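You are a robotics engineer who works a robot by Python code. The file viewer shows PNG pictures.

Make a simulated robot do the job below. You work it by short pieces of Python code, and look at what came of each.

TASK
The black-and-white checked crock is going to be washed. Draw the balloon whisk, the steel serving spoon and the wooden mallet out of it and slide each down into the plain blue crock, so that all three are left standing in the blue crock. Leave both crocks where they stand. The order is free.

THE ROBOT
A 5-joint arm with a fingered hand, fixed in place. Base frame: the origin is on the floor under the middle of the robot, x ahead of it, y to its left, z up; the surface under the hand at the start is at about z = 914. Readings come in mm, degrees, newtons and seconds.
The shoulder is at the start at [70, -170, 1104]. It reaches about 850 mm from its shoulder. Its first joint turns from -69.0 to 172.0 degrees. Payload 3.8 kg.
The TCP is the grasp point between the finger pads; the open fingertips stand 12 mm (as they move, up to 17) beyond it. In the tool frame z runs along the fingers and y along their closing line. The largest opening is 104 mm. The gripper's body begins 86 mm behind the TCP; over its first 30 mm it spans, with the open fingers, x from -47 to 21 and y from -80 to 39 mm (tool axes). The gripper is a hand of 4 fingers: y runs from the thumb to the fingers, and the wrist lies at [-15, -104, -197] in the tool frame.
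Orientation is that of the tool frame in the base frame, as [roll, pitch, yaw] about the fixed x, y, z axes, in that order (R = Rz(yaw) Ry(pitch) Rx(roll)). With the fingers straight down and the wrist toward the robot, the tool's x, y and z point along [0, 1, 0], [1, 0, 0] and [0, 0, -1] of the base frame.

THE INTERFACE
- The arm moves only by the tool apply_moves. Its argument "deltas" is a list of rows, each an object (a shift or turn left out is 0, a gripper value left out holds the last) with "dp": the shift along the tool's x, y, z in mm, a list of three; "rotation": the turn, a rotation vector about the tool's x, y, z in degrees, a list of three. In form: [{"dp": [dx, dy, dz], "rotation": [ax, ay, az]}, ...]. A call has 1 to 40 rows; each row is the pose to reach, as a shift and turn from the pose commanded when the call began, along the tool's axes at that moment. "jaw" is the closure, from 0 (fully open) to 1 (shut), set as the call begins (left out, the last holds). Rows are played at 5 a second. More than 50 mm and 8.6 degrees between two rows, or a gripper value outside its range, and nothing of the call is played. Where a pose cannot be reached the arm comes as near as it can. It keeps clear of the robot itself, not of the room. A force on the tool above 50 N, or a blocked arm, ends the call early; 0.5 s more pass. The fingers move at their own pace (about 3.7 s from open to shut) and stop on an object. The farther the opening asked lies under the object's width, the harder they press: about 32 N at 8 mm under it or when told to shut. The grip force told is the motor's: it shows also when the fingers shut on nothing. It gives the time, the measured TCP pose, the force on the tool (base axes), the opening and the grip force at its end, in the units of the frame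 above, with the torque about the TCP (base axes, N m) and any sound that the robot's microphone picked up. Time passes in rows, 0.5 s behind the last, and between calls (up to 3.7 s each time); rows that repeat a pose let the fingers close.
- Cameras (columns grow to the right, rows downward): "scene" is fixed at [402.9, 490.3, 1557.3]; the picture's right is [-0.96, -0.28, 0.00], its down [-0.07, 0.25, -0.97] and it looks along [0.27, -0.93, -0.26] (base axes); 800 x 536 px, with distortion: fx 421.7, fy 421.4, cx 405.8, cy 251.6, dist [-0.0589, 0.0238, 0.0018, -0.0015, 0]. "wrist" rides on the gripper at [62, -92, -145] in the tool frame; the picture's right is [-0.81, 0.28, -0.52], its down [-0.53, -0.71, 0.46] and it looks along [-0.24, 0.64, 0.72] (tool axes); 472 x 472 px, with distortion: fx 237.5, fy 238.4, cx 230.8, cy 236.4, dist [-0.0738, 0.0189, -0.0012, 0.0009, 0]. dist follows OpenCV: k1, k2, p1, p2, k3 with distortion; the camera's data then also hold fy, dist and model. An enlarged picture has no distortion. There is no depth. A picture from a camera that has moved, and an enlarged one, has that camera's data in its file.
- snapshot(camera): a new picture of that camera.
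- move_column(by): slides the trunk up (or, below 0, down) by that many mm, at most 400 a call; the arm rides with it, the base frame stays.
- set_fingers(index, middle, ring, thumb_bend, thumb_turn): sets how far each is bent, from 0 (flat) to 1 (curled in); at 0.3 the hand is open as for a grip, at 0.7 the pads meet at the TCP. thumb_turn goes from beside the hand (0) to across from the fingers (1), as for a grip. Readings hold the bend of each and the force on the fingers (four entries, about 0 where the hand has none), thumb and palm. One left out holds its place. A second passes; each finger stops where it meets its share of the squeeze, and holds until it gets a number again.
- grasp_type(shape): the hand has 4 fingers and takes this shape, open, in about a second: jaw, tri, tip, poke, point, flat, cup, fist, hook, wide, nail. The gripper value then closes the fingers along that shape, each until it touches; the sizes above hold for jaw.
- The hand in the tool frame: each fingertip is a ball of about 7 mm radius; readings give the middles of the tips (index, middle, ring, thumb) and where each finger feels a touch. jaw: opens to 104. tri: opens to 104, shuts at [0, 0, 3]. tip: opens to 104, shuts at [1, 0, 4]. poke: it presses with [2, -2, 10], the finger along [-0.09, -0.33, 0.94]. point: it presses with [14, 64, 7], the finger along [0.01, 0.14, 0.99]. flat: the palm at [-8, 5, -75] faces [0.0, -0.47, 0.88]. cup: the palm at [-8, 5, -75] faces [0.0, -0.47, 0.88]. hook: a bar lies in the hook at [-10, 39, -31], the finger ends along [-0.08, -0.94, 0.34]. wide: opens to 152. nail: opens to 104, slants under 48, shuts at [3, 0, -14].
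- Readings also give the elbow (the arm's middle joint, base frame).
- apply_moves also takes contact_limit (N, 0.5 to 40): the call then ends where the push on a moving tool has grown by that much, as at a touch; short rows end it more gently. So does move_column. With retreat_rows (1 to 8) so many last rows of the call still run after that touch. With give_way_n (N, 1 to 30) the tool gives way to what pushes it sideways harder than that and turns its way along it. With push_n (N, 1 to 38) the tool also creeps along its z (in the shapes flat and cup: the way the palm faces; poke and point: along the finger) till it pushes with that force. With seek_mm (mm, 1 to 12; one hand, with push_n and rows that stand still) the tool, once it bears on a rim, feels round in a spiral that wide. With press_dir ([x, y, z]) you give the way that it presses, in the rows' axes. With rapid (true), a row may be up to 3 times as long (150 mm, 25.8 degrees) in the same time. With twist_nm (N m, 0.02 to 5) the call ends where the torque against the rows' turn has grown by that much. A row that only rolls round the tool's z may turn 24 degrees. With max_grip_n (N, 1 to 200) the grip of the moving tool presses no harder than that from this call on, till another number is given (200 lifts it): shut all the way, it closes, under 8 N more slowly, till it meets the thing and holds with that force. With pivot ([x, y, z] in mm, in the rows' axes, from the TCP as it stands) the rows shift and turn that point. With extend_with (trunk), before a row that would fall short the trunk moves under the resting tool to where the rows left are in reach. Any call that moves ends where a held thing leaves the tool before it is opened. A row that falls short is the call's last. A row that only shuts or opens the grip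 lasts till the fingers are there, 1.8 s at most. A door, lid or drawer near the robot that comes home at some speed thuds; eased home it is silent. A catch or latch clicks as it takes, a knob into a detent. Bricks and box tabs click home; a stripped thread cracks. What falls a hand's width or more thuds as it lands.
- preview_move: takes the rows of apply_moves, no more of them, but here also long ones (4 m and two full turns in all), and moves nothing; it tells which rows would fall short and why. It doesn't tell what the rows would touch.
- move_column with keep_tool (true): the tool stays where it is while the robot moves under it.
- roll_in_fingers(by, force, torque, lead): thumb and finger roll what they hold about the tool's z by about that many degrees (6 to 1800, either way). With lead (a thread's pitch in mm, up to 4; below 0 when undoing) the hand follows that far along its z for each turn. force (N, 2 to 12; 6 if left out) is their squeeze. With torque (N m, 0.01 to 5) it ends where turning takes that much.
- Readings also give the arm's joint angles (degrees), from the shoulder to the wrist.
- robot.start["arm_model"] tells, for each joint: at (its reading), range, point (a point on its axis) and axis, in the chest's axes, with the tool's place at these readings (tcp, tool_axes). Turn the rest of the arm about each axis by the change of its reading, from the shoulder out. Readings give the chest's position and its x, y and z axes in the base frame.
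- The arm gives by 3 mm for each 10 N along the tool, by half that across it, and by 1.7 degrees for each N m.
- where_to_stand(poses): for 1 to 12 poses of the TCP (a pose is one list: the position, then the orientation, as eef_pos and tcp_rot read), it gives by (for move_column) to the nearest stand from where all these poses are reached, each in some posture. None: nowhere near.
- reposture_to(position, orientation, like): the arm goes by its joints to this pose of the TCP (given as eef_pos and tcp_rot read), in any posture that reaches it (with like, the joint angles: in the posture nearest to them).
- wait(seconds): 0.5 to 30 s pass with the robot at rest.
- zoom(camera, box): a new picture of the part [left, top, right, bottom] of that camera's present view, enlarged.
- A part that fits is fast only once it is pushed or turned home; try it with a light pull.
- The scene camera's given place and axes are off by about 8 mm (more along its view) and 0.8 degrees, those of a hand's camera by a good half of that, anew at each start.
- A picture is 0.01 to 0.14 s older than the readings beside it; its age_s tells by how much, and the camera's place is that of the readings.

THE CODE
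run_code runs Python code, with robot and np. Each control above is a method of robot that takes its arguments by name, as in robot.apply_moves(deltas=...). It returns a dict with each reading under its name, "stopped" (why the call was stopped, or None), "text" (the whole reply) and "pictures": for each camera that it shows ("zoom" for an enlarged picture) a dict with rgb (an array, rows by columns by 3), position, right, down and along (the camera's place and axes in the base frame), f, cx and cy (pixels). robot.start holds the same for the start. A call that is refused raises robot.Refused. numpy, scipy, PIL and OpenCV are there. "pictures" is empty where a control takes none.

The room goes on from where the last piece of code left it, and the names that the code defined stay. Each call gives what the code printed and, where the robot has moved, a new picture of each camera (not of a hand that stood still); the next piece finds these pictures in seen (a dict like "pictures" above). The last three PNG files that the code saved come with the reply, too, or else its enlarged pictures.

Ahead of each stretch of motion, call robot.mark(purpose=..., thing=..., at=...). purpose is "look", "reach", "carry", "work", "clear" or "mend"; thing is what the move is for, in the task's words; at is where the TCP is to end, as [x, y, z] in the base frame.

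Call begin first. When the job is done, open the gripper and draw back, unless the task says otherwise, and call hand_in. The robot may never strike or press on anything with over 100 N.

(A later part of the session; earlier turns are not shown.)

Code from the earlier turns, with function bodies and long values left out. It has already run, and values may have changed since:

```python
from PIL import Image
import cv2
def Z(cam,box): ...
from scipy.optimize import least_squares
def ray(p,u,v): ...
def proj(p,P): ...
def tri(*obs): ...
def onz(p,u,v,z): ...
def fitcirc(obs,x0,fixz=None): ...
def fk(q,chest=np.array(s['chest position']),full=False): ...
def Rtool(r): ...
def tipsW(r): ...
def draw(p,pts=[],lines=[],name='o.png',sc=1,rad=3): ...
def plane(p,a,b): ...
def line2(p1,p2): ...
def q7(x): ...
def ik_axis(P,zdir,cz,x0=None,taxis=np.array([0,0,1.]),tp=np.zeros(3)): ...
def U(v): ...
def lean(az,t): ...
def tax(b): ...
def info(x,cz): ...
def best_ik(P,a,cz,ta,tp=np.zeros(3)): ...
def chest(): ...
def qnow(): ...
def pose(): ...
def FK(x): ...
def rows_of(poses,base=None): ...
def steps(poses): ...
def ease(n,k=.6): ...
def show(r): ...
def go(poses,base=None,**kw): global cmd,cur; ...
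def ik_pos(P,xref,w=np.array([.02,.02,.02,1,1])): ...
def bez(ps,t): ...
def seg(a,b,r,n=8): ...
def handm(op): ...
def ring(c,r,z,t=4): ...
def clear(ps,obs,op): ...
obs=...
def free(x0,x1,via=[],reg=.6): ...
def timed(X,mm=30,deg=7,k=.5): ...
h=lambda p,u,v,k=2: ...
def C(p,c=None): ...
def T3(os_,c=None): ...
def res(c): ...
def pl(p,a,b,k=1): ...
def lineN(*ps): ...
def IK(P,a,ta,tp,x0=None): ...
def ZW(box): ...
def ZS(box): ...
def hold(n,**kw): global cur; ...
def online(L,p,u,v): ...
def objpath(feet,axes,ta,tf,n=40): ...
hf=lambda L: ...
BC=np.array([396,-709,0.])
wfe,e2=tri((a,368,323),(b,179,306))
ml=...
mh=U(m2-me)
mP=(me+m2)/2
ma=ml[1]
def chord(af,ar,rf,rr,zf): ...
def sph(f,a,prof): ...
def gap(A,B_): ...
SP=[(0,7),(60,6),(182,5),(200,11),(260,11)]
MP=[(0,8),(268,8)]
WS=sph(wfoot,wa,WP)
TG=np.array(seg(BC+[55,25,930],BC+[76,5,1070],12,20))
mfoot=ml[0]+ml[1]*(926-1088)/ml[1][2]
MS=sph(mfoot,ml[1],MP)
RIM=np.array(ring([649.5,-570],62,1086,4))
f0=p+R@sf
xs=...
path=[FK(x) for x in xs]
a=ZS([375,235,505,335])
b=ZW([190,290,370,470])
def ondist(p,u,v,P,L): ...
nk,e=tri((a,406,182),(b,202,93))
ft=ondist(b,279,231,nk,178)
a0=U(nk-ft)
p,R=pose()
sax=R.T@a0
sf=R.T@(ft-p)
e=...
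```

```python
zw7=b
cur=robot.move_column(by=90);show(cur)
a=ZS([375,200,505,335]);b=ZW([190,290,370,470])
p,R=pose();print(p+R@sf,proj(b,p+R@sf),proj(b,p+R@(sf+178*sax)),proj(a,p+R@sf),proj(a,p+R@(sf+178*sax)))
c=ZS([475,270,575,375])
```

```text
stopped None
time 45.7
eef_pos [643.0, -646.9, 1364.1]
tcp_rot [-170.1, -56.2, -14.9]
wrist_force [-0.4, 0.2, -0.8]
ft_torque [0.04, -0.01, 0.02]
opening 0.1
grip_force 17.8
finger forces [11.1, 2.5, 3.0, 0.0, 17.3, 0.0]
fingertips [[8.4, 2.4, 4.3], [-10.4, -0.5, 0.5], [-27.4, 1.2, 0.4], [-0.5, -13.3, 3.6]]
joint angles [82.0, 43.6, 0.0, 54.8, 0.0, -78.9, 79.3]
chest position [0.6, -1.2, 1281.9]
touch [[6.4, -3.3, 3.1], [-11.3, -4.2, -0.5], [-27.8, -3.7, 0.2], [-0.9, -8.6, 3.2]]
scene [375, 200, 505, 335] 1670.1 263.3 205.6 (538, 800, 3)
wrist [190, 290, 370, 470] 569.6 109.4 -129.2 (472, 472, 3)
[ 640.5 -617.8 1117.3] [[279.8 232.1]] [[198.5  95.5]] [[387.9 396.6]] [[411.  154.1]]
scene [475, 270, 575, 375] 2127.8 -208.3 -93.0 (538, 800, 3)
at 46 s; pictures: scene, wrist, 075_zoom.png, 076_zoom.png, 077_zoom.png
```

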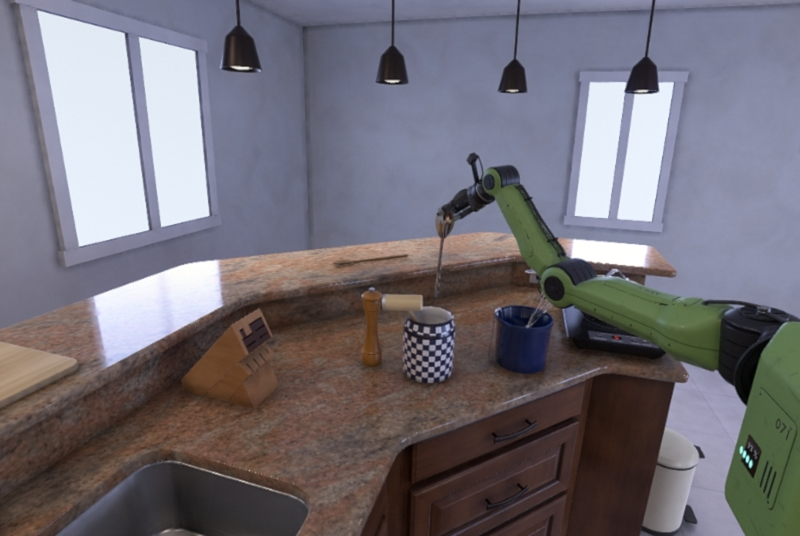

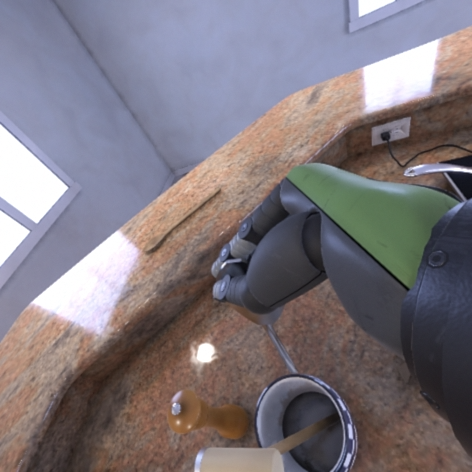

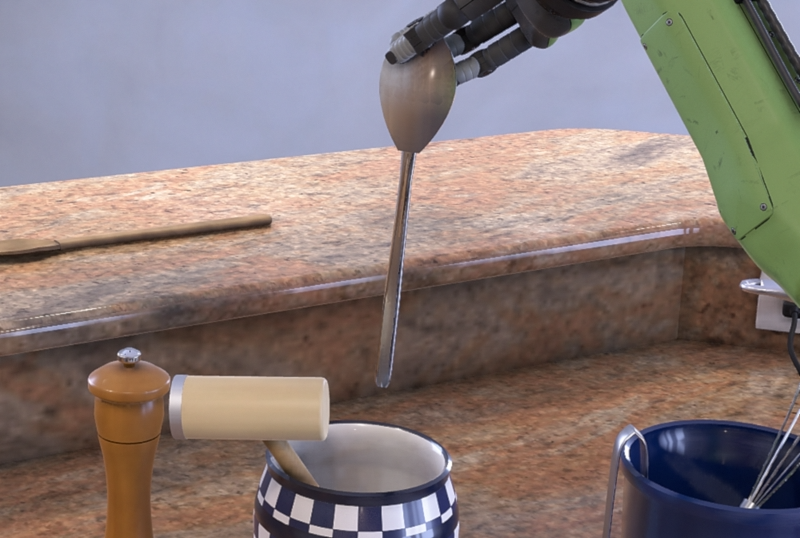

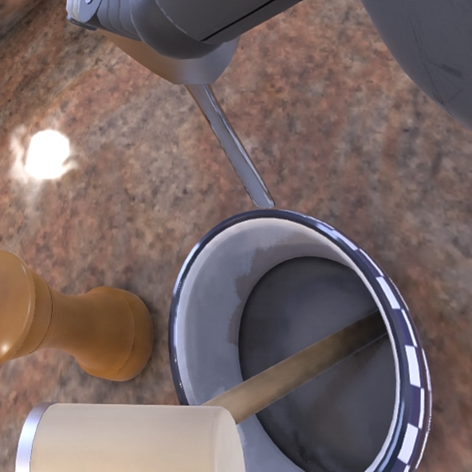

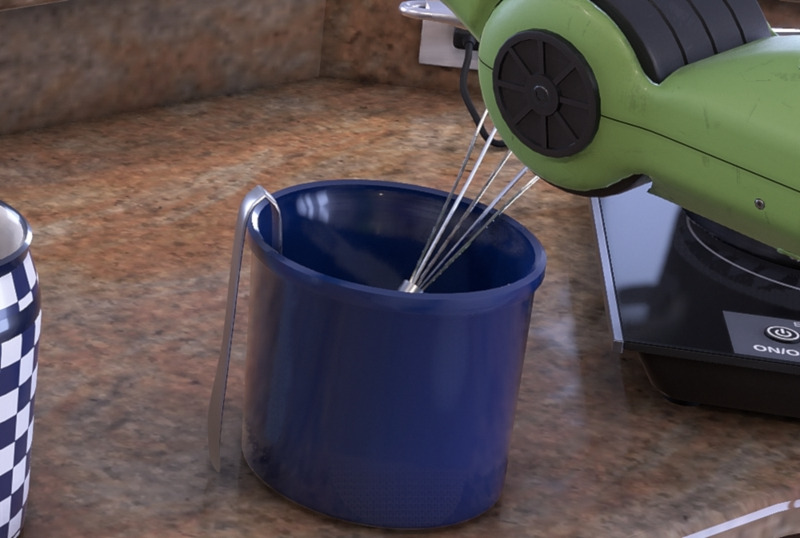

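```python
zw8=b;zs8=a
print('whisk ferrule px',proj(c,wfe))
nk,e=tri((a,408,151),(b,198,85));ft,e2=tri((a,382,387),(b,266,207));a0=U(nk-ft);print(nk,e,ft,e2,np.linalg.norm(nk-ft),a0*100)
p,R=pose();sax=R.T@a0;sf=R.T@(ft-p);print(sax*100,sf)
cz=chest()[2]
aE=lean(-80,31);rE=BC+70*lean(-85,90)+[0,0,1061];fE=rE-aE*140/aE[2];print(fE-BC)
p,R=FK(qnow());f0=p+R@sf
fM=BC+[6,-42,1030];aM=lean(-82,21)
X=objpath([f0,[520,-690,1140],BC+[10,-50,1150],BC+[6,-58,1095],fM],[a0,lean(-90,10),aM],sax,sf)
xs=timed(X,28,6);path=[FK(x) for x in xs]
BR=np.array(ring(BC,81.5,1058,4))
print(len(xs),steps(path))
for x,(p,R) in zip(xs,path):
    S=sph(p+R@sf,R@sax,SP);print(p+R@sf-BC,round(gap(S,WS)),round(gap(S,BR)),round(gap(S,TG)),x.round())
print(info(IK(fE,aE,sax,sf,xs[-1]),cz))
```

```text
whisk ferrule px [[413.2 289. ]]
[ 635.4 -635.7 1295.3] [1.4, 1.4] [ 647.6 -629.6 1119.4] [0.1, 0.1] 176.52188483178927 [-6.9 -3.5 99.7]
[ 79.6  -5.3 -60.3] [-203.4    5.8  137.2]
[ -8.5  13.1 921. ]
IK miss 1.9 [ 421.3 -750.3 1107.3]
IK miss 2.7 [ 417.9 -752.2 1103.2]
IK miss 3.4 [ 414.8 -753.7 1098.9]
IK miss 4.1 [ 412.1 -754.9 1094.3]
IK miss 4.8 [ 409.8 -755.9 1089.5]
IK miss 5.3 [ 407.9 -756.6 1084.4]
IK miss 5.8 [ 406.3 -757.  1079.1]
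IK miss 6.2 [ 405.  -757.1 1073.6]
IK miss 6.6 [ 404.  -757.  1067.8]
IK miss 6.9 [ 403.2 -756.6 1061.9]
IK miss 7.2 [ 402.7 -755.9 1055.8]
IK miss 7.5 [ 402.3 -755.  1049.5]
IK miss 7.7 [ 402.1 -753.9 1043.1]
IK miss 7.8 [ 402.  -752.5 1036.6]
IK miss 8.0 [ 402. -751. 1030.]
18 (np.float64(27.364128615559306), np.float64(4.4050476498036835))
[ 239.5   74.4 1121.6] 258 170 166 [ 82.  45.  56. -80.  80.]
[ 226.    67.7 1123.7] 248 157 152 [ 82.  46.  56. -82.  80.]
[ 209.9   59.7 1125.9] 235 142 136 [ 82.  47.  57. -83.  80.]
[ 191.8   50.4 1128.3] 221 125 118 [ 82.  49.  57. -85.  81.]
[ 172.1   40.1 1130.5] 205 109 100 [ 83.  51.  57. -86.  80.]
[ 151.    29.  1132.3] 188 93 81 [ 84.  52.  56. -87.  80.]
[ 129.    17.  1133.4] 169 79 64 [ 85.  54.  55. -87.  79.]
[ 106.4    4.6 1133.4] 147 69 51 [ 87.  56.  53. -87.  77.]
[  83.9   -8.1 1131.7] 124 63 45 [ 89.  58.  49. -87.  75.]
[  62.2  -20.5 1127.5] 101 60 45 [ 93.  60.  45. -85.  72.]
[  43.5  -31.2 1120.5] 79 58 51 [ 98.  61.  38. -82.  67.]
[  34.7  -36.2 1115.6] 68 55 55 [104.  62.  30. -79.  60.]
[  22.7  -41.7 1104.1] 52 46 60 [106.  64.  27. -77.  59.]
[  12.7  -45.2 1087.4] 36 34 64 [104.  65.  26. -77.  61.]
[   7.6  -45.6 1070. ] 25 26 66 [102.  65.  25. -75.  63.]
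[   5.4  -44.  1053.8] 19 24 66 [100.  66.  23. -74.  65.]
[   4.8  -41.5 1040. ] 16 22 65 [ 99.  66.  22. -73.  66.]
[   4.6  -38.9 1028.9] 13 20 63 [ 98.  66.  21. -73.  67.]
IK miss 4.5 [ 387.5 -695.9  921. ]
q[ 87.  65.  10. -69.  80.] elbow[ 216. -476. 1304.] wrist[ 339. -733. 1315.] y[-55. -72. -42.] z[ 63.  -4. -77.]
at 46 s; pictures: none, as the robot has not moved
```

```python
aE=lean(-90,31);rE=BC+70*lean(-82,90)+[0,0,1061];fE=rE-aE*140/aE[2];print(fE-BC)
fM=BC+[12,-38,1030];aM=lean(-95,9)
X=objpath([f0,[520,-690,1140],BC+[15,-40,1150],BC+[12,-42,1095],fM],[a0,lean(-120,4),aM],sax,sf)
xs=timed(X,28,6);path=[FK(x) for x in xs]
X2=[xs[-1]]
for t in np.linspace(0,1,10)[1:]: X2.append(IK(bez([fM,BC+[12,-28,975],fE],t),U(bez([aM,aE],t)),sax,sf,X2[-1]))
print(len(xs),steps(path))
for x in xs[8:]+X2:
    p,R=FK(x);S=sph(p+R@sf,R@sax,SP);print(p+R@sf-BC,round(gap(S,WS)),round(gap(S,BR)),round(gap(S,TG)),x.round())
print(clear([FK(x) for x in X2],{'w':WS,'b':BR,'t':TG},40))
```

```text
[  9.7  14.8 921. ]
IK miss 1.2 [ 405.7 -694.2  921. ]
17 (np.float64(25.854885415007576), np.float64(3.693637138962199))
[  84.5   -3.4 1131.4] 126 62 44 [ 76.  60.  66. -93.  87.]
[  63.2  -14.4 1126.8] 103 60 42 [ 75.  62.  66. -94.  88.]
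[  44.1  -24.3 1118.5] 80 57 46 [ 73.  64.  66. -95.  90.]
[  29.1  -32.  1105.9] 60 50 51 [ 71.  66.  65. -95.  93.]
[  19.5  -36.7 1089.9] 44 40 54 [ 68.  67.  65. -96.  97.]
[  14.6  -38.7 1072.5] 32 32 56 [ 65.  67.  64. -96. 100.]
[  12.6  -39.1 1056. ] 25 29 58 [ 62.  67.  63. -96. 103.]
[  12.1  -38.6 1041.5] 21 28 57 [ 60.  67.  63. -96. 105.]
[  12.  -38. 1030.] 19 27 57 [ 59.  67.  62. -96. 107.]
[  12.  -38. 1030.] 19 27 57 [ 59.  67.  62. -96. 107.]
[  12.   -35.4 1017.8] 16 26 55 [ 61.  67.  58. -94. 106.]
[  11.9  -31.9 1005.6] 14 24 52 [ 63.  66.  53. -92. 105.]
[ 11.7 -27.7 993.4] 12 23 50 [ 65.  65.  49. -90. 104.]
[ 11.6 -22.6 981.3] 12 21 46 [ 67.  65.  44. -88. 102.]
[ 11.3 -16.8 969.2] 11 18 42 [ 69.  64.  38. -86. 100.]
[ 11.  -10.1 957.1] 10 15 38 [ 72.  64.  33. -83.  98.]
[ 10.6  -2.6 945. ] 10 11 34 [ 76.  64.  26. -79.  95.]
[ 10.2   5.7 933. ] 10 7 30 [ 81.  64.  18. -74.  91.]
[  9.5  15.3 921. ] 10 4 28 [ 89.  65.   7. -67.  84.]
{'w': (14, 9), 'b': (43, 9), 't': (111, 9)}
at 46 s; pictures: none, as the robot has not moved
```

```python
robot.mark(purpose='carry',thing='steel serving spoon',at=FK(X2[-1])[0].tolist())
go(path)
a=ZS([460,220,590,380]);b=ZW([190,250,410,470])
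p,R=pose();print(p+R@sf-BC,proj(b,p+R@sf),proj(b,p+R@(sf+177*sax)),proj(a,p+R@sf),proj(a,p+R@(sf+177*sax)),proj(b,wfe))
```

```text
stopped None
time 49.9
eef_pos [408.4, -801.4, 1268.4]
tcp_rot [-166.0, -45.6, -59.9]
wrist_force [0.3, -1.1, 0.1]
ft_torque [0.0, 0.03, 0.0]
opening 0.1
grip_force 17.7
finger forces [12.8, 2.1, 2.9, 0.0, 17.5, 0.0]
fingertips [[6.4, 1.2, 3.5], [-10.4, -0.5, 0.5], [-27.4, 1.2, 0.4], [-0.5, -13.3, 3.6]]
joint angles [59.2, 67.3, 0.0, 61.7, 0.0, -95.5, 107.1]
chest position [-0.1, -0.5, 1281.6]
touch [[6.8, -2.3, 3.9], [-11.5, -5.8, 0.5], [-28.7, -3.3, -0.4], [-0.8, -8.2, 3.2]]
joints allow a turn about the tool's z of [0.0, 0.0]
err [ 0.4 -1.6 -1.2] [ 0.2 -0.2  0. ]
scene [460, 220, 590, 380] 1395.4 0.2 106.5 (538, 800, 3)
wrist [190, 250, 410, 470] 471.4 88.1 -27.0 (472, 472, 3)
[  13.1  -38.6 1029. ] [[217.8 251.7]] [[157.2 149.8]] [[377.1 336.8]] [[398.3 147.2]] [[269.3 252. ]]
at 50 s; pictures: scene, wrist, 080_zoom.png, 081_zoom.png
```

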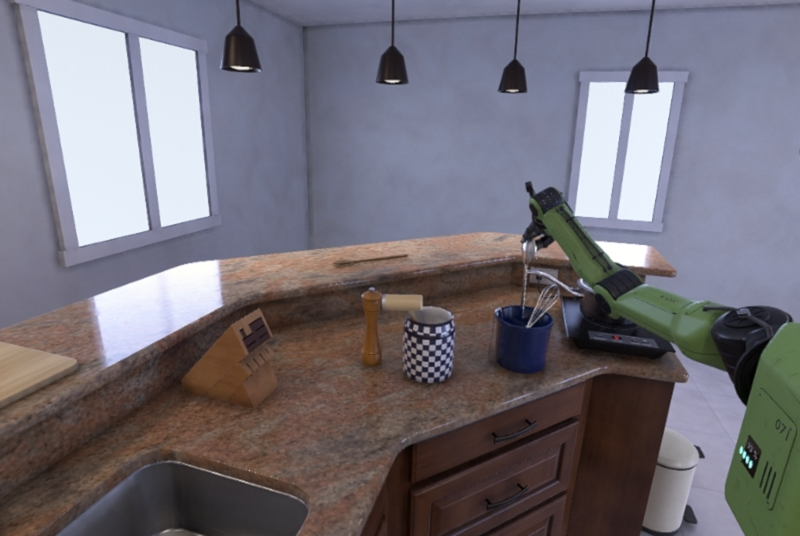

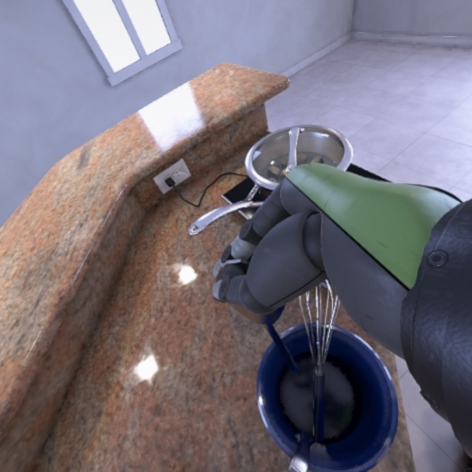

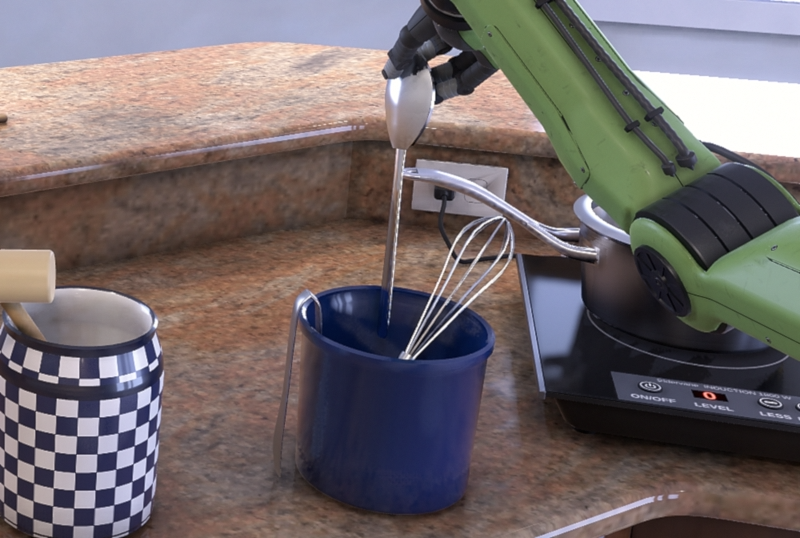

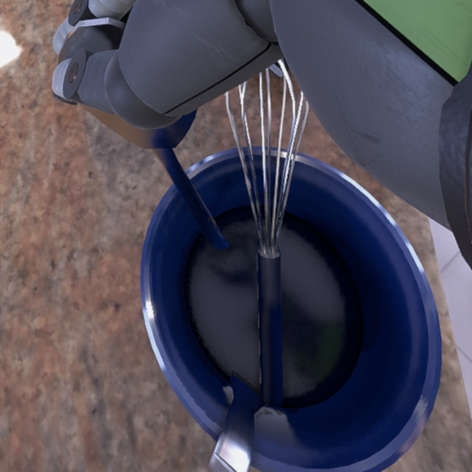

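```python
print('tongs top',tri((a,305,292),(b,229,462))[0]-BC)
nk,e=tri((a,401,149),(b,162,147));ft,e2=tri((a,383,335),(b,222,246));a0=U(nk-ft);print(nk,e,ft-BC,e2,np.linalg.norm(nk-ft))
p,R=pose();sax=R.T@a0;sf=R.T@(ft-p)
p,R=FK(qnow());f0=p+R@sf
aE=lean(-91,30);rE=BC+69*lean(-82,90)+[0,0,1061];fE=rE-aE*141/aE[2];print(fE-BC)
xs=timed(objpath([f0,BC+[12,-25,980],fE+[0,-4,16]],[a0,lean(-91,28)],sax,sf,20),22,6);path=[FK(x) for x in xs]
xs2=[xs[-1]]
for dz in (13,10,7,4,1,-2,-5):
    t=min(1,(16-dz)/16);xs2.append(IK(fE+[0,-4*(1-t),dz],lean(-91,28+2*t),sax,sf,xs2[-1]))
print(np.array(xs2))
go(path)
if not cur['stopped']: go([FK(x) for x in xs2[1:]],contact_limit=1.5)
p,R=pose();print('foot',p+R@sf-BC)
a=ZS([470,245,600,380]);b=ZW([170,210,430,470])
```

```text
tongs top [  75.2   34.7 1093.3]
[ 403.7 -775.9 1202.1] [0.1, 0.1] [   8.3  -39.1 1031.2] [0.1, 0.1] 173.20566207961662
[ 11.   13.1 920. ]
[[ 74.4  63.4  25.9 -80.6  99. ]
 [ 75.1  63.4  24.5 -79.6  98.5]
 [ 75.8  63.4  23.  -78.6  97.9]
 [ 76.7  63.4  21.4 -77.4  97.1]
 [ 77.7  63.5  19.6 -76.1  96.2]
 [ 78.9  63.6  17.5 -74.6  95.2]
 [ 79.1  63.6  16.7 -73.9  95. ]
 [ 78.8  63.5  16.4 -73.6  95.3]]
stopped None
time 52.1
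eef_pos [411.2, -826.5, 1146.4]
tcp_rot [-154.3, -29.2, -65.0]
wrist_force [-0.6, -0.7, -0.6]
ft_torque [-0.02, -0.03, -0.01]
opening 0.1
grip_force 18.4
finger forces [12.7, 2.2, 3.2, 0.0, 17.5, 0.1]
fingertips [[6.4, 1.2, 3.5], [-10.4, -0.5, 0.5], [-27.4, 1.2, 0.4], [-0.5, -13.3, 3.6]]
joint angles [74.0, 63.3, 0.0, 25.9, 0.0, -80.6, 99.1]
chest position [-0.3, -0.1, 1286.5]
touch [[6.1, -3.2, 4.4], [-11.0, -4.6, 1.3], [-28.0, -4.6, 0.2], [-0.6, -7.9, 2.7]]
joints allow a turn about the tool's z of [0.0, 0.0]
err [0.6 0.  2.8] [ 0.   0.3 -0. ]
stopped None
time 54.2
eef_pos [411.9, -830.1, 1123.0]
tcp_rot [-151.3, -28.3, -64.0]
wrist_force [-0.5, 0.0, 0.5]
ft_torque [0.05, -0.01, -0.06]
opening 0.1
grip_force 12.6
finger forces [12.1, 2.2, 1.7, 0.0, 15.5, 0.0]
fingertips [[6.4, 1.2, 3.5], [-10.4, -0.2, 0.6], [-26.9, -0.3, -0.2], [-0.5, -13.3, 3.6]]
joint angles [78.9, 63.6, 0.0, 16.9, 0.0, -74.1, 95.4]
chest position [0.1, -0.7, 1282.5]
touch [[6.7, -2.7, 4.1], [-11.0, -6.2, -0.2], [-27.3, -5.8, 0.7], [-0.8, -8.2, 3.7]]
joints allow a turn about the tool's z of [0.0, 0.0]
err [ 0.7 -0.7 -0.1] [ 0.  -0.2 -0.2]
foot [ 12.8  12.4 919.8]
scene [470, 245, 600, 380] 1651.8 -113.1 26.9 (538, 800, 3)
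wrist [170, 210, 430, 470] 400.9 109.9 46.5 (472, 472, 3)
at 54 s; pictures: scene, wrist, 085_zoom.png, 086_zoom.png
```

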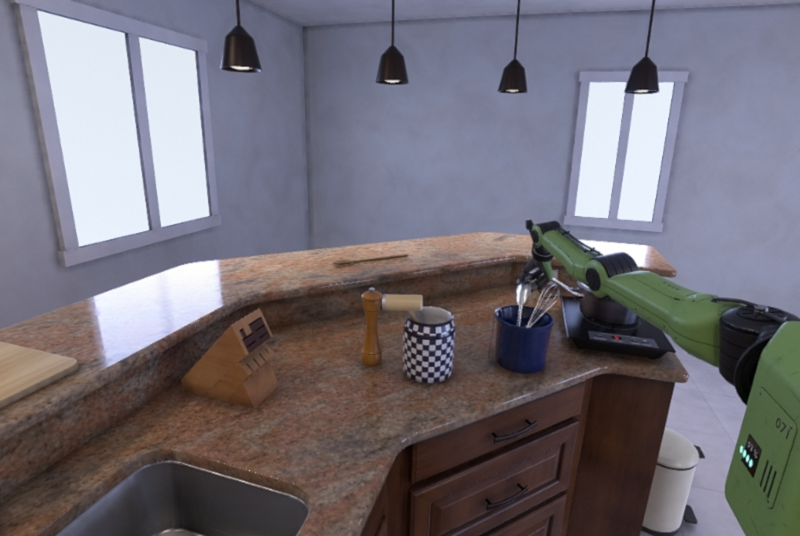

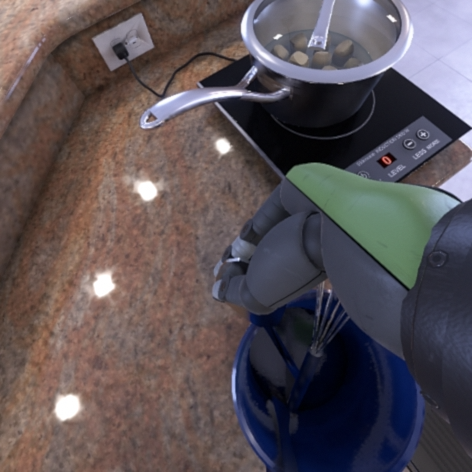

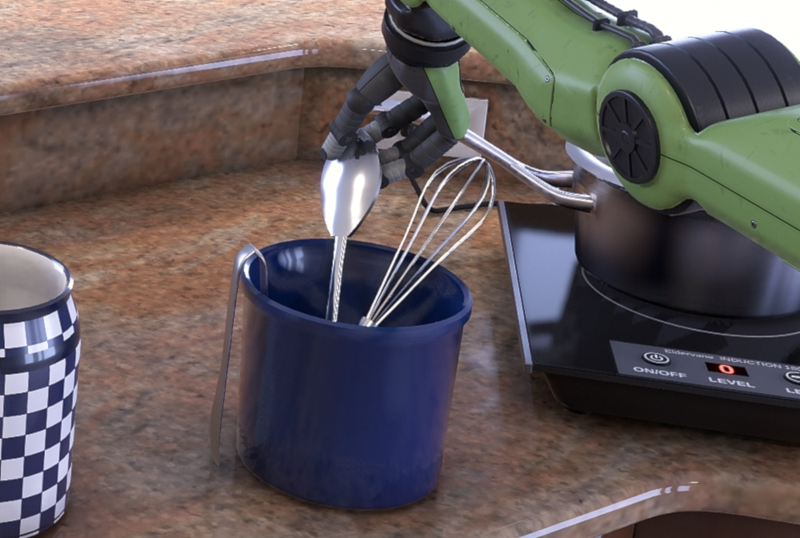

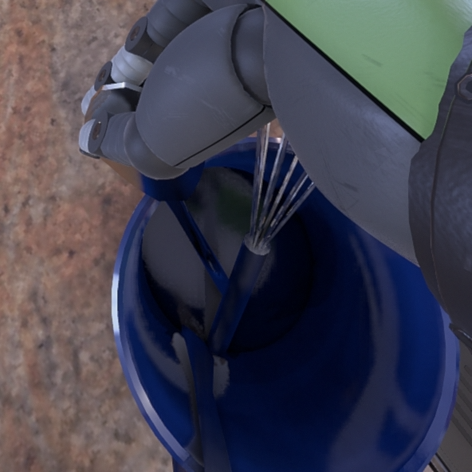

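```python
robot.mark(purpose='clear',thing='steel serving spoon',at=cur['eef_pos'])
hold(1,jaw=0.64)
a=ZS([470,245,600,380]);b=ZW([190,240,420,470])
def bright(p,name,k=2,g=.5): Image.fromarray(cv2.resize((255*(p['rgb']/255.)**g).astype(np.uint8),None,fx=k,fy=k,interpolation=cv2.INTER_CUBIC)).save(name)
draw(a,name='a.png');bright(b,'b.png')
```

```text
stopped None
time 55.8
eef_pos [412.1, -830.2, 1123.2]
tcp_rot [-151.4, -28.3, -64.0]
wrist_force [-0.5, -0.5, 0.0]
ft_torque [0.0, 0.02, -0.03]
opening 37.3
grip_force 0.1
finger forces [0.1, 0.0, 0.1, 0.1, 0.1, 0.0]
fingertips [[6.3, 26.5, 4.1], [-10.4, 24.9, 4.3], [-28.0, 26.0, 0.9], [-0.9, -26.8, 3.8]]
joint angles [78.9, 63.6, 0.0, 17.0, 0.0, -74.1, 95.4]
chest position [0.0, -0.7, 1282.5]
mean force [0.2, -0.3, 0.07]
joints allow a turn about the tool's z of [0.0, 0.0]
scene [470, 245, 600, 380] 1651.8 -113.1 26.9 (538, 800, 3)
wrist [190, 240, 420, 470] 452.1 83.8 -7.0 (472, 472, 3)
at 56 s; pictures: scene, wrist, a.png, b.png
```

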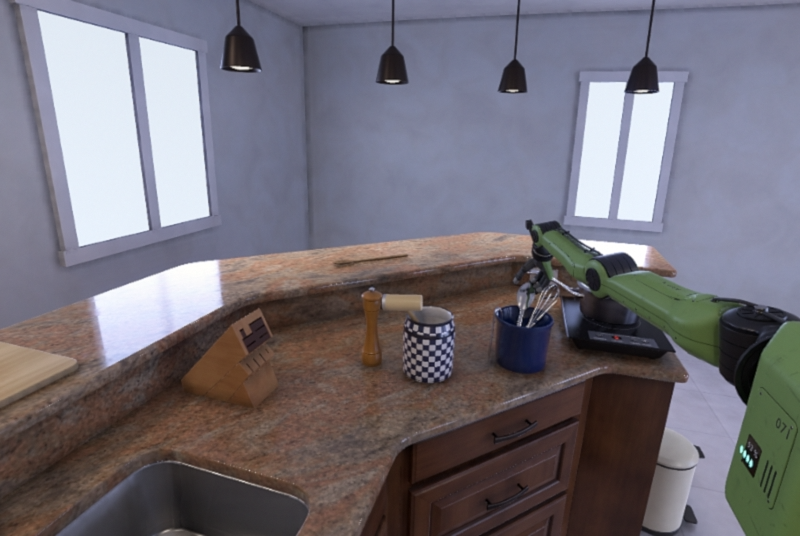

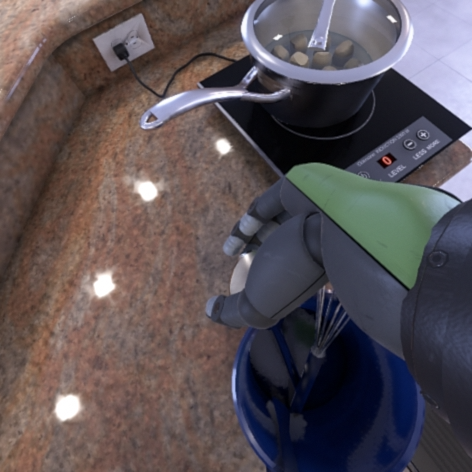

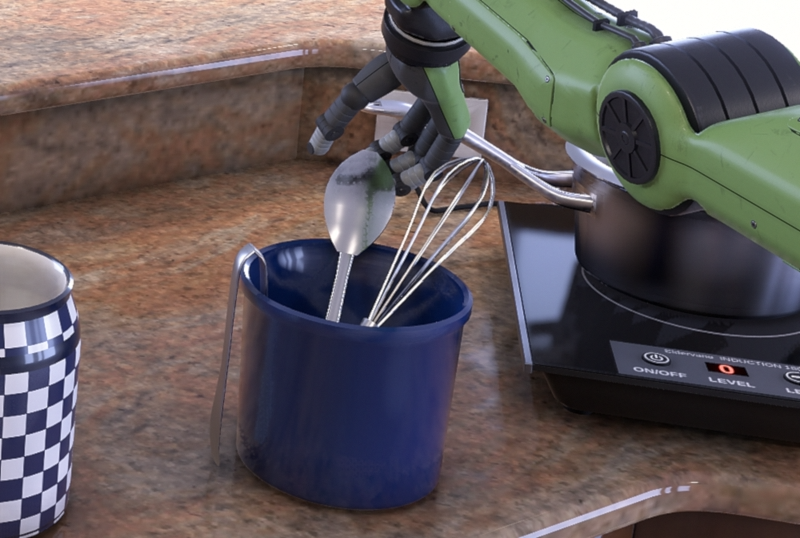

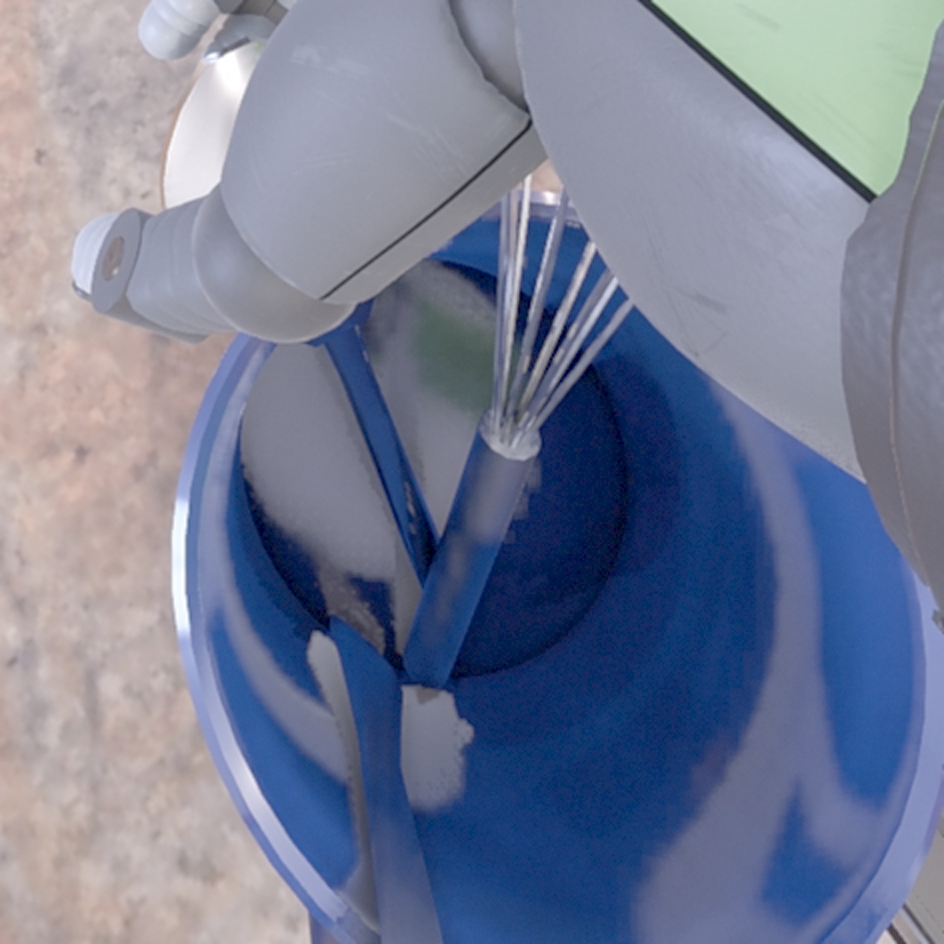

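```python
nk,e=tri((a,346,253),(b,171,170));print(nk-BC,e)
sl=lineN(plane(a,(346,253),(333,320)),plane(b,(171,170),(214,280)))
n_,d_=plane(b,(171,170),(214,280))
o_=least_squares(lambda v:[n_@np.r_[v,921]-d_,np.linalg.norm(np.r_[v,921]-nk)-176],BC[:2]+[15,25]);sfoot=np.r_[o_.x,921];sa2=U(nk-sfoot);print('spoon foot',sfoot-BC,np.degrees(np.arccos(sa2[2])),proj(a,nk-70*sa2))
SS=sph(sfoot,sa2,SP)
me,e=tri((zs8,324,409),(zw8,233,470));print('mend rough',me,e, 'old px',proj(zs8,mP-50*mh),proj(zs8,mP+50*mh))
mlb=lineN(plane(zs8,(276,441),(303,478)),plane(zw8,(224,411),(380,325)),plane(zw7,(163,419),(365,311)))
draw(zs8,[mP-50*mh,mP,mP+50*mh],[[mfoot,mP]],name='a.png',sc=1.5);draw(zw8,[mP-50*mh,mP,mP+50*mh],[[mfoot,mP]]+[[mP+k*mh+20.5*(np.cos(t)*U(np.cross(mh,[0,0,1]))+np.sin(t)*np.array([0,0,1])) for t in np.linspace(0,6.3,30)] for k in(-50,50)],name='b.png',sc=2)
M_=[]
for ar in range(50,200,10):
    c_=[(abs(af-ar+180),af) for af in range(ar-235,ar-120,5) if min(gap(sph(*chord(af,ar,63,68,925),MP),O) for O in (WS,SS,TG))>1]
    print(ar,sorted(c_)[:3])
```

```text
[   6.4  -65.  1058.2] [0.2, 0.2]
[ 399.4 -791.8 1088. ] [ -9.4 -55.1  82.9] tilt 34.0 az -100.0 foot [ 418.2 -681.4  922. ]
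spoon foot [ 26.3  43.5 921. ] 38.80204344047095 [[327.8 338.2]]
mend rough [ 662.2 -520.2 1141.8] [1.3, 1.3] old px [[324.8 410.1]] [[178.6 401.7]]
[ 684.  -534.1 1088. ] [44.8 34.  82.7] tilt 34.2 az 37.0 foot [ 594.1 -602.4  922. ]
50 [(35, -165), (40, -170), (45, -175)]
60 [(30, -150), (35, -155), (40, -160)]
70 [(30, -140), (35, -145), (40, -150)]
80 [(30, -130), (35, -135), (40, -140)]
90 [(30, -120), (35, -125), (40, -130)]
100 [(30, -110), (35, -115), (40, -120)]
110 [(30, -100), (35, -105), (40, -110)]
120 [(35, -95), (40, -100), (45, -105)]
130 [(35, -85), (40, -90), (45, -95)]
140 [(40, -80), (45, -85), (50, -90)]
150 [(40, -70), (45, -75), (50, -80)]
160 [(45, -65), (50, -70), (55, -75)]
170 [(50, -60), (55, -65)]
180 [(55, -55)]
190 []
at 56 s; pictures: a.png, b.png
```

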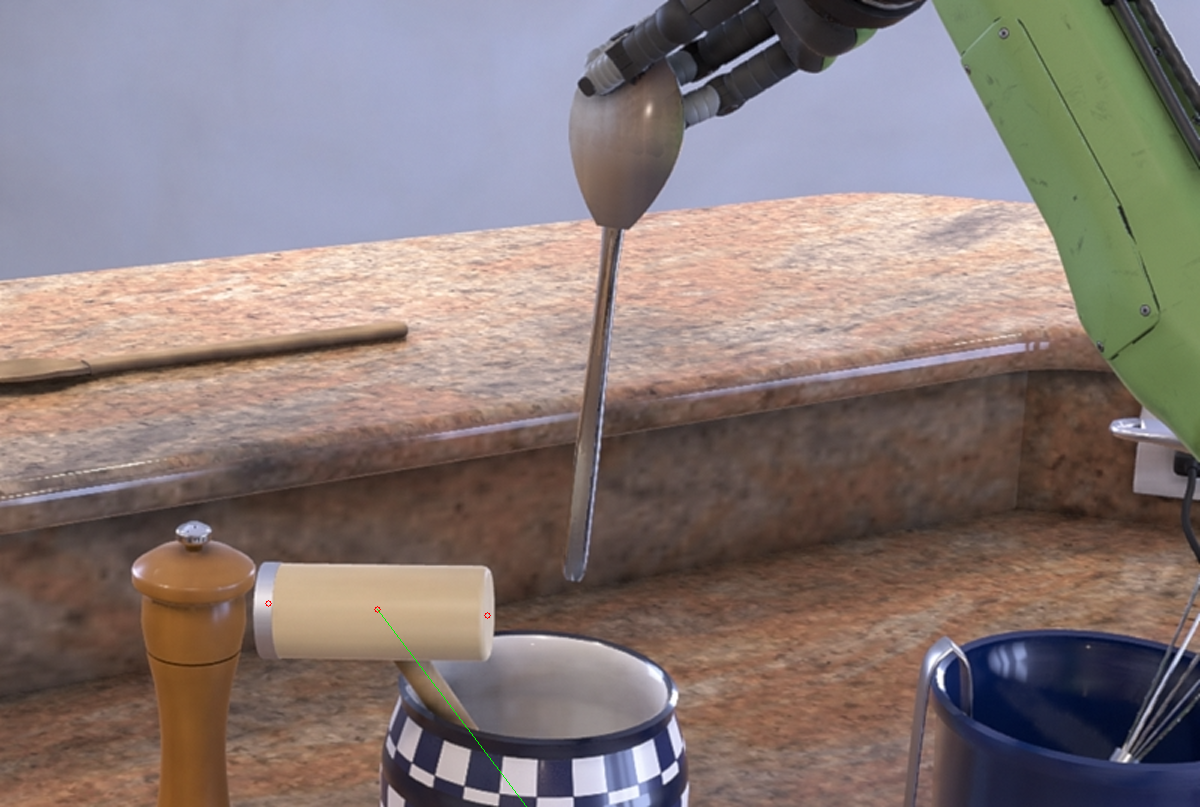

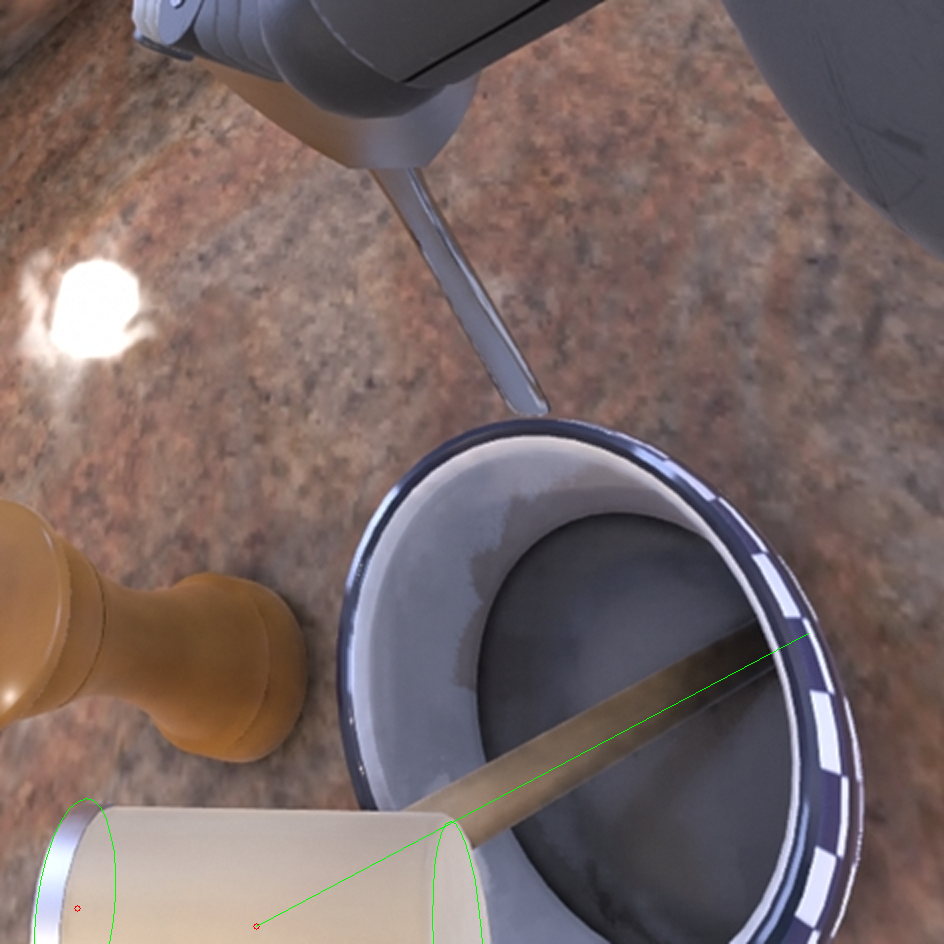

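```python
mh=U([.985,.16,-.05]);mP=np.array([712,-511.5,1140]);ma=U(mlb[1]+ml[1]);mfoot=np.array([592,-601,927.]);MP=[(0,10),(60,10),(150,8),(245,7.5)]
print(np.linalg.norm(mP-mfoot),U(mP-mfoot)*100,ma*100)
for pit in (28,32,36,42):
    ta=np.array([np.cos(np.radians(pit)),0,np.sin(np.radians(pit))])
    x,e,T=best_ik(mP,mh,cz,ta,np.array([-6,0,-1.]));g=T.T@ma;print(pit,round(e,1),info(x,cz),g*100)
    for ar in (65,80,95,110):
        f,aa=chord(ar-213,ar,60,67,927)
        for c2 in (1120,1180,1240):
            for x0_ in ([105,53,12,-110,-20],[0,85,115,-100,160]):
                x,e,T=ik_axis(f+262*aa,aa,c2,np.array(x0_,float),g,np.array([-6,0,-1.]))
                if e<3: print('    ',ar,c2,round(e),info(x,c2))
```

```text
260.3444833292997 [46.1 34.4 81.8] [46.2 33.4 82.2]
28 6.2 q[ 82.  30.  25. -78.  64.] elbow[ 364. -341. 1272.] wrist[ 606. -476. 1334.] y[ 15. -94. -29.] z[ 40.  33. -86.] [ 77.3 -48.5 -41. ]
     65 1120 1 q[ 104.   51.   26. -115.   10.] elbow[ 272. -432. 1199.] wrist[ 414. -638. 1336.] y[ 52. -71. -47.] z[ -8.  51. -86.]
     65 1120 0 q[  34.   67.  111. -111.  111.] elbow[ 167. -482. 1027.] wrist[ 381. -416. 1203.] y[-49. -84.  22.] z[ 64. -52. -57.]
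     65 1180 0 q[ 103.   51.   14. -109.    5.] elbow[ 270. -434. 1257.] wrist[ 433. -654. 1337.] y[ 55. -63. -55.] z[-20.  55. -82.]
     65 1180 0 q[  20.   69.  112. -108.  125.] elbow[ 138. -487. 1078.] wrist[ 385. -412. 1198.] y[-52. -82.  22.] z[ 63. -55. -55.]
     65 1240 0 q[ 102.   52.    3. -100.    2.] elbow[ 267. -437. 1314.] wrist[ 442. -661. 1336.] y[ 56. -58. -59.] z[-25.  56. -79.]
     65 1240 0 q[   9.   70.  112. -104.  134.] elbow[ 118. -488. 1129.] wrist[ 383. -414. 1201.] y[-51. -83.  22.] z[ 63. -53. -56.]
     80 1120 0 q[  11.   82.  121. -112.  148.] elbow[ 107. -506. 1080.] wrist[ 357. -386. 1147.] y[-63. -75.  21.] z[ 70. -66. -29.]
     80 1180 3 q[ 103.   51.   14. -115.  -13.] elbow[ 270. -435. 1255.] wrist[ 432. -655. 1335.] y[ 70. -40. -60.] z[-40.  48. -78.]
     80 1180 0 q[  -2.   84.  121. -110.  161.] elbow[  98. -507. 1144.] wrist[ 356. -386. 1148.] y[-62. -76.  21.] z[ 70. -65. -29.]
     80 1240 0 q[  99.   51.    6. -108.  -17.] elbow[ 274. -435. 1304.] wrist[ 449. -657. 1333.] y[ 68. -33. -65.] z[-48.  46. -74.]
     80 1240 0 q[ -13.   85.  120. -106.  170.] elbow[  91. -508. 1206.] wrist[ 346. -391. 1156.] y[-57. -79.  22.] z[ 72. -61. -33.]
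32 0.0 q[ 74.  30.  40. -80.  67.] elbow[ 359. -341. 1230.] wrist[ 600. -460. 1325.] y[ 15. -97. -21.] z[ 45.  25. -86.] [ 80.8 -42.4 -41. ]
     65 1120 0 q[ 107.   51.   22. -113.    6.] elbow[ 267. -432. 1210.] wrist[ 411. -644. 1335.] y[ 59. -66. -47.] z[-10.  52. -85.]
     65 1120 0 q[  31.   69.  112. -109.  111.] elbow[ 156. -487. 1031.] wrist[ 378. -414. 1195.] y[-46. -84.  28.] z[ 63. -53. -56.]
     65 1180 0 q[ 106.   52.   10. -106.    1.] elbow[ 263. -436. 1268.] wrist[ 427. -659. 1335.] y[ 61. -58. -54.] z[-20.  55. -81.]
     65 1180 0 q[  17.   72.  113. -106.  125.] elbow[ 129. -492. 1086.] wrist[ 381. -411. 1191.] y[-48. -83.  28.] z[ 63. -55. -54.]
     65 1240 0 q[   6.   72.  113. -102.  134.] elbow[ 110. -493. 1140.] wrist[ 378. -413. 1194.] y[-46. -84.  28.] z[ 63. -53. -56.]
     80 1120 0 q[   7.   85.  122. -111.  149.] elbow[ 102. -508. 1097.] wrist[ 356. -385. 1138.] y[-61. -74.  28.] z[ 69. -67. -28.]
     80 1180 0 q[ 105.   52.   11. -114.  -17.] elbow[ 265. -436. 1264.] wrist[ 428. -658. 1334.] y[ 74. -34. -58.] z[-40.  47. -78.]
     80 1180 0 q[  -6.   88.  121. -110.  162.] elbow[  97. -509. 1163.] wrist[ 353. -386. 1140.] y[-60. -75.  28.] z[ 70. -66. -29.]
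     80 1240 2 q[ 103.   52.    2. -106.  -20.] elbow[ 267. -437. 1314.] wrist[ 442. -661. 1333.] y[ 73. -29. -62.] z[-47.  46. -76.]
     80 1240 0 q[ -18.   89.  120. -105.  172.] elbow[  96. -509. 1227.] wrist[ 343. -391. 1148.] y[-54. -79.  29.] z[ 72. -61. -33.]
36 0.0 q[ 65.  31.  53. -80.  70.] elbow[ 347. -343. 1188.] wrist[ 585. -442. 1309.] y[ 15. -98. -10.] z[ 53.  17. -83.] [ 85.8 -33.8 -38.6]
     65 1120 0 q[ 113.   52.   13. -108.    1.] elbow[ 252. -435. 1230.] wrist[ 401. -657. 1330.] y[ 67. -59. -45.] z[ -9.  54. -84.]
     65 1120 0 q[  24.   74.  114. -105.  116.] elbow[ 134. -496. 1045.] wrist[ 372. -410. 1176.] y[-43. -82.  37.] z[ 65. -57. -51.]
     65 1180 1 q[ 112.   53.    2. -101.   -3.] elbow[ 248. -440. 1284.] wrist[ 414. -667. 1331.] y[ 69. -53. -50.] z[-17.  56. -81.]
     65 1180 0 q[  10.   77.  115. -103.  130.] elbow[ 112. -500. 1108.] wrist[ 373. -409. 1175.] y[-44. -82.  37.] z[ 64. -57. -51.]
     65 1240 0 q[ -1.  78. 114. -98. 139.] elbow[  97. -501. 1167.] wrist[ 368. -413. 1181.] y[-40. -84.  36.] z[ 65. -54. -53.]
     80 1120 0 q[ 114.   52.   12. -115.  -15.] elbow[ 247. -437. 1233.] wrist[ 395. -661. 1330.] y[ 80. -36. -48.] z[-27.  50. -83.]
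     80 1120 0 q[  -2.   93.  122. -111.  158.] elbow[  99. -509. 1135.] wrist[ 355. -385. 1119.] y[-60. -71.  36.] z[ 69. -69. -22.]
     80 1180 0 q[ 112.   53.    2. -109.  -19.] elbow[ 247. -441. 1283.] wrist[ 412. -669. 1330.] y[ 80. -29. -53.] z[-35.  50. -79.]
     80 1180 0 q[ -15.   95.  121. -110.  170.] elbow[ 105. -508. 1200.] wrist[ 351. -386. 1122.] y[-58. -73.  37.] z[ 70. -68. -24.]
     95 1240 2 q[ 102.   53.    2. -113.  -41.] elbow[ 265. -439. 1311.] wrist[ 438. -665. 1326.] y[ 77.   5. -64.] z[-62.  32. -72.]
42 0.0 q[ 57.  32.  64. -75.  74.] elbow[ 328. -349. 1151.] wrist[ 566. -428. 1286.] y[ 16. -99.   1.] z[ 62.   9. -78.] [ 91.5 -24.8 -31.8]
     65 1120 2 q[ 121.   53.    2. -102.   -2.] elbow[ 227. -442. 1250.] wrist[ 383. -670. 1321.] y[ 74. -53. -41.] z[ -3.  58. -82.]
     65 1120 0 q[  10.   84.  117. -101.  131.] elbow[ 105. -507. 1089.] wrist[ 365. -407. 1147.] y[-42. -78.  46.] z[ 68. -61. -41.]
     65 1180 0 q[ -4.  88. 117. -99. 145.] elbow[  98. -509. 1164.] wrist[ 364. -408. 1148.] y[-41. -79.  45.] z[ 68. -60. -42.]
     65 1240 0 q[-16.  90. 116. -95. 156.] elbow[  98. -509. 1232.] wrist[ 356. -414. 1157.] y[-36. -82.  44.] z[ 69. -56. -46.]
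     80 1120 2 q[ -15.  102.  121. -114.  172.] elbow[ 117. -501. 1183.] wrist[ 360. -385. 1089.] y[-62. -65.  44.] z[ 68. -73. -11.]
at 56 s; pictures: none, as the robot has not moved
```

```python
pit=33;mta=np.array([np.cos(np.radians(pit)),0,np.sin(np.radians(pit))]);mt=np.array([-3,0,-1.])
xg,e,Tg=best_ik(mP,mh,cz,mta,mt);xp=IK(mP-60*Tg[:,2],mh,mta,mt,xg);print(e,info(xg,cz),'\n',info(xp,cz))
for ar in (65,70,75):
    f,aa=chord(ar-213,ar,60,67,927);x,e,T=ik_axis(f+261*aa,aa,cz,np.array([0,80,115,-100,150.]),Tg.T@ma,mt);print(ar,round(e),info(x,cz))
obs.update(spoon=sph(sfoot,sa2,[(0,6),(178,6),(205,22),(245,22)]),mallet=seg(mP-35*mh,mP+35*mh,23),blue=BR,tongs=seg(BC+[55,25,930],BC+[77,25,1085],12,20),mill=seg([821,-569,930],[821,-569,1125],30))
p,R=FK(qnow())
X=free(qnow(),xp,[p-130*R[:,2]+[40,20,0],FK(xp)[0]-70*Tg[:,2]])+free(xp,xg)[1:]
xs=timed(X,32,7,.7);path=[FK(x) for x in xs]
print(len(xs),steps(path),clear(path[5:],obs,75))
for i in range(6): print(path[i][0],clear([path[i]],{k:obs[k] for k in('whisk','spoon')},min(75,37+8*(i+2))))
```

```text
4.2966316076482365e-06 q[ 70.  31.  47. -81.  68.] elbow[ 354. -342. 1208.] wrist[ 593. -452. 1318.] y[ 15. -98. -16.] z[ 47.  21. -85.] 
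 q[ 69.  33.  58. -89.  65.] elbow[ 344. -356. 1206.] wrist[ 562. -452. 1363.] y[ 16. -98.  -8.] z[ 48.  15. -86.]
65 0 q[ -3.  74. 112. -96. 139.] elbow[  94. -496. 1186.] wrist[ 368. -418. 1194.] y[-40. -86.  31.] z[ 64. -50. -59.]
70 0 q[-12.  80. 115. -96. 151.] elbow[  86. -504. 1218.] wrist[ 353. -411. 1181.] y[-40. -85.  33.] z[ 67. -52. -53.]
75 0 q[-21.  87. 117. -97. 166.] elbow[  91. -509. 1256.] wrist[ 340. -405. 1166.] y[-43. -84.  33.] z[ 70. -54. -46.]
24 (np.float64(30.495949724093077), np.float64(4.664194339930318)) {'whisk': (39, 0), 'mallet': (14, 18), 'spoon': (19, 0), 'chk': (21, 18), 'blue': (82, 0), 'tongs': (83, 4), 'mill': (55, 18)}
[ 407.7 -826.9 1129.2] {'whisk': (7, 0), 'spoon': (-5, 0)}
[ 405.3 -821.4 1138. ] {'whisk': (7, 0), 'spoon': (-3, 0)}
[ 405.3 -812.6 1148.7] {'whisk': (7, 0), 'spoon': (-3, 0)}
[ 409.2 -800.5 1160.2] {'whisk': (11, 0), 'spoon': (-2, 0)}
[ 417.7 -785.7 1171.5] {'whisk': (23, 0), 'spoon': (5, 0)}
[ 430.1 -769.  1182. ] {'whisk': (39, 0), 'spoon': (19, 0)}
at 56 s; pictures: none, as the robot has not moved
```

```python
a2=ZS([505,265,570,315]);b2=ZW([205,215,315,325])
sw2=U(np.cross(sa2,[0,0,1]));sw2*=np.sign(sw2[0]);sn2=np.cross(sa2,sw2)
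def mkbowl(nk,sa,sw,sn): return [np.r_[nk+u*sa+v*sw*25*np.sqrt(max(0,1-((u-46)/47.5)**2))-sn*8*(1-v*v)*max(0,1-((u-46)/46)**2),1.5] for u in np.linspace(0,91,16) for v in np.linspace(-1,1,9)]
bw=np.array(mkbowl(nk,sa2,sw2,sn2))
edge=[bw[0::9,:3],bw[8::9,:3]]
draw(a2,list(tipsW(cur)),edge,name='a.png');draw(b2,list(tipsW(cur)),edge,name='b.png',sc=2);print(tipsW(cur))
```

```text
scene [505, 265, 570, 315] 4486.6 -1013.3 -143.2 (538, 800, 3)
wrist [205, 215, 315, 325] 1002.1 110.1 91.1 (472, 472, 3)
[[ 398.8 -851.5 1111.8]
 [ 393.5 -837.3 1104.5]
 [ 383.9 -823.5 1098.3]
 [ 432.6 -814.3 1131.1]]
at 56 s; pictures: a.png, b.png
```

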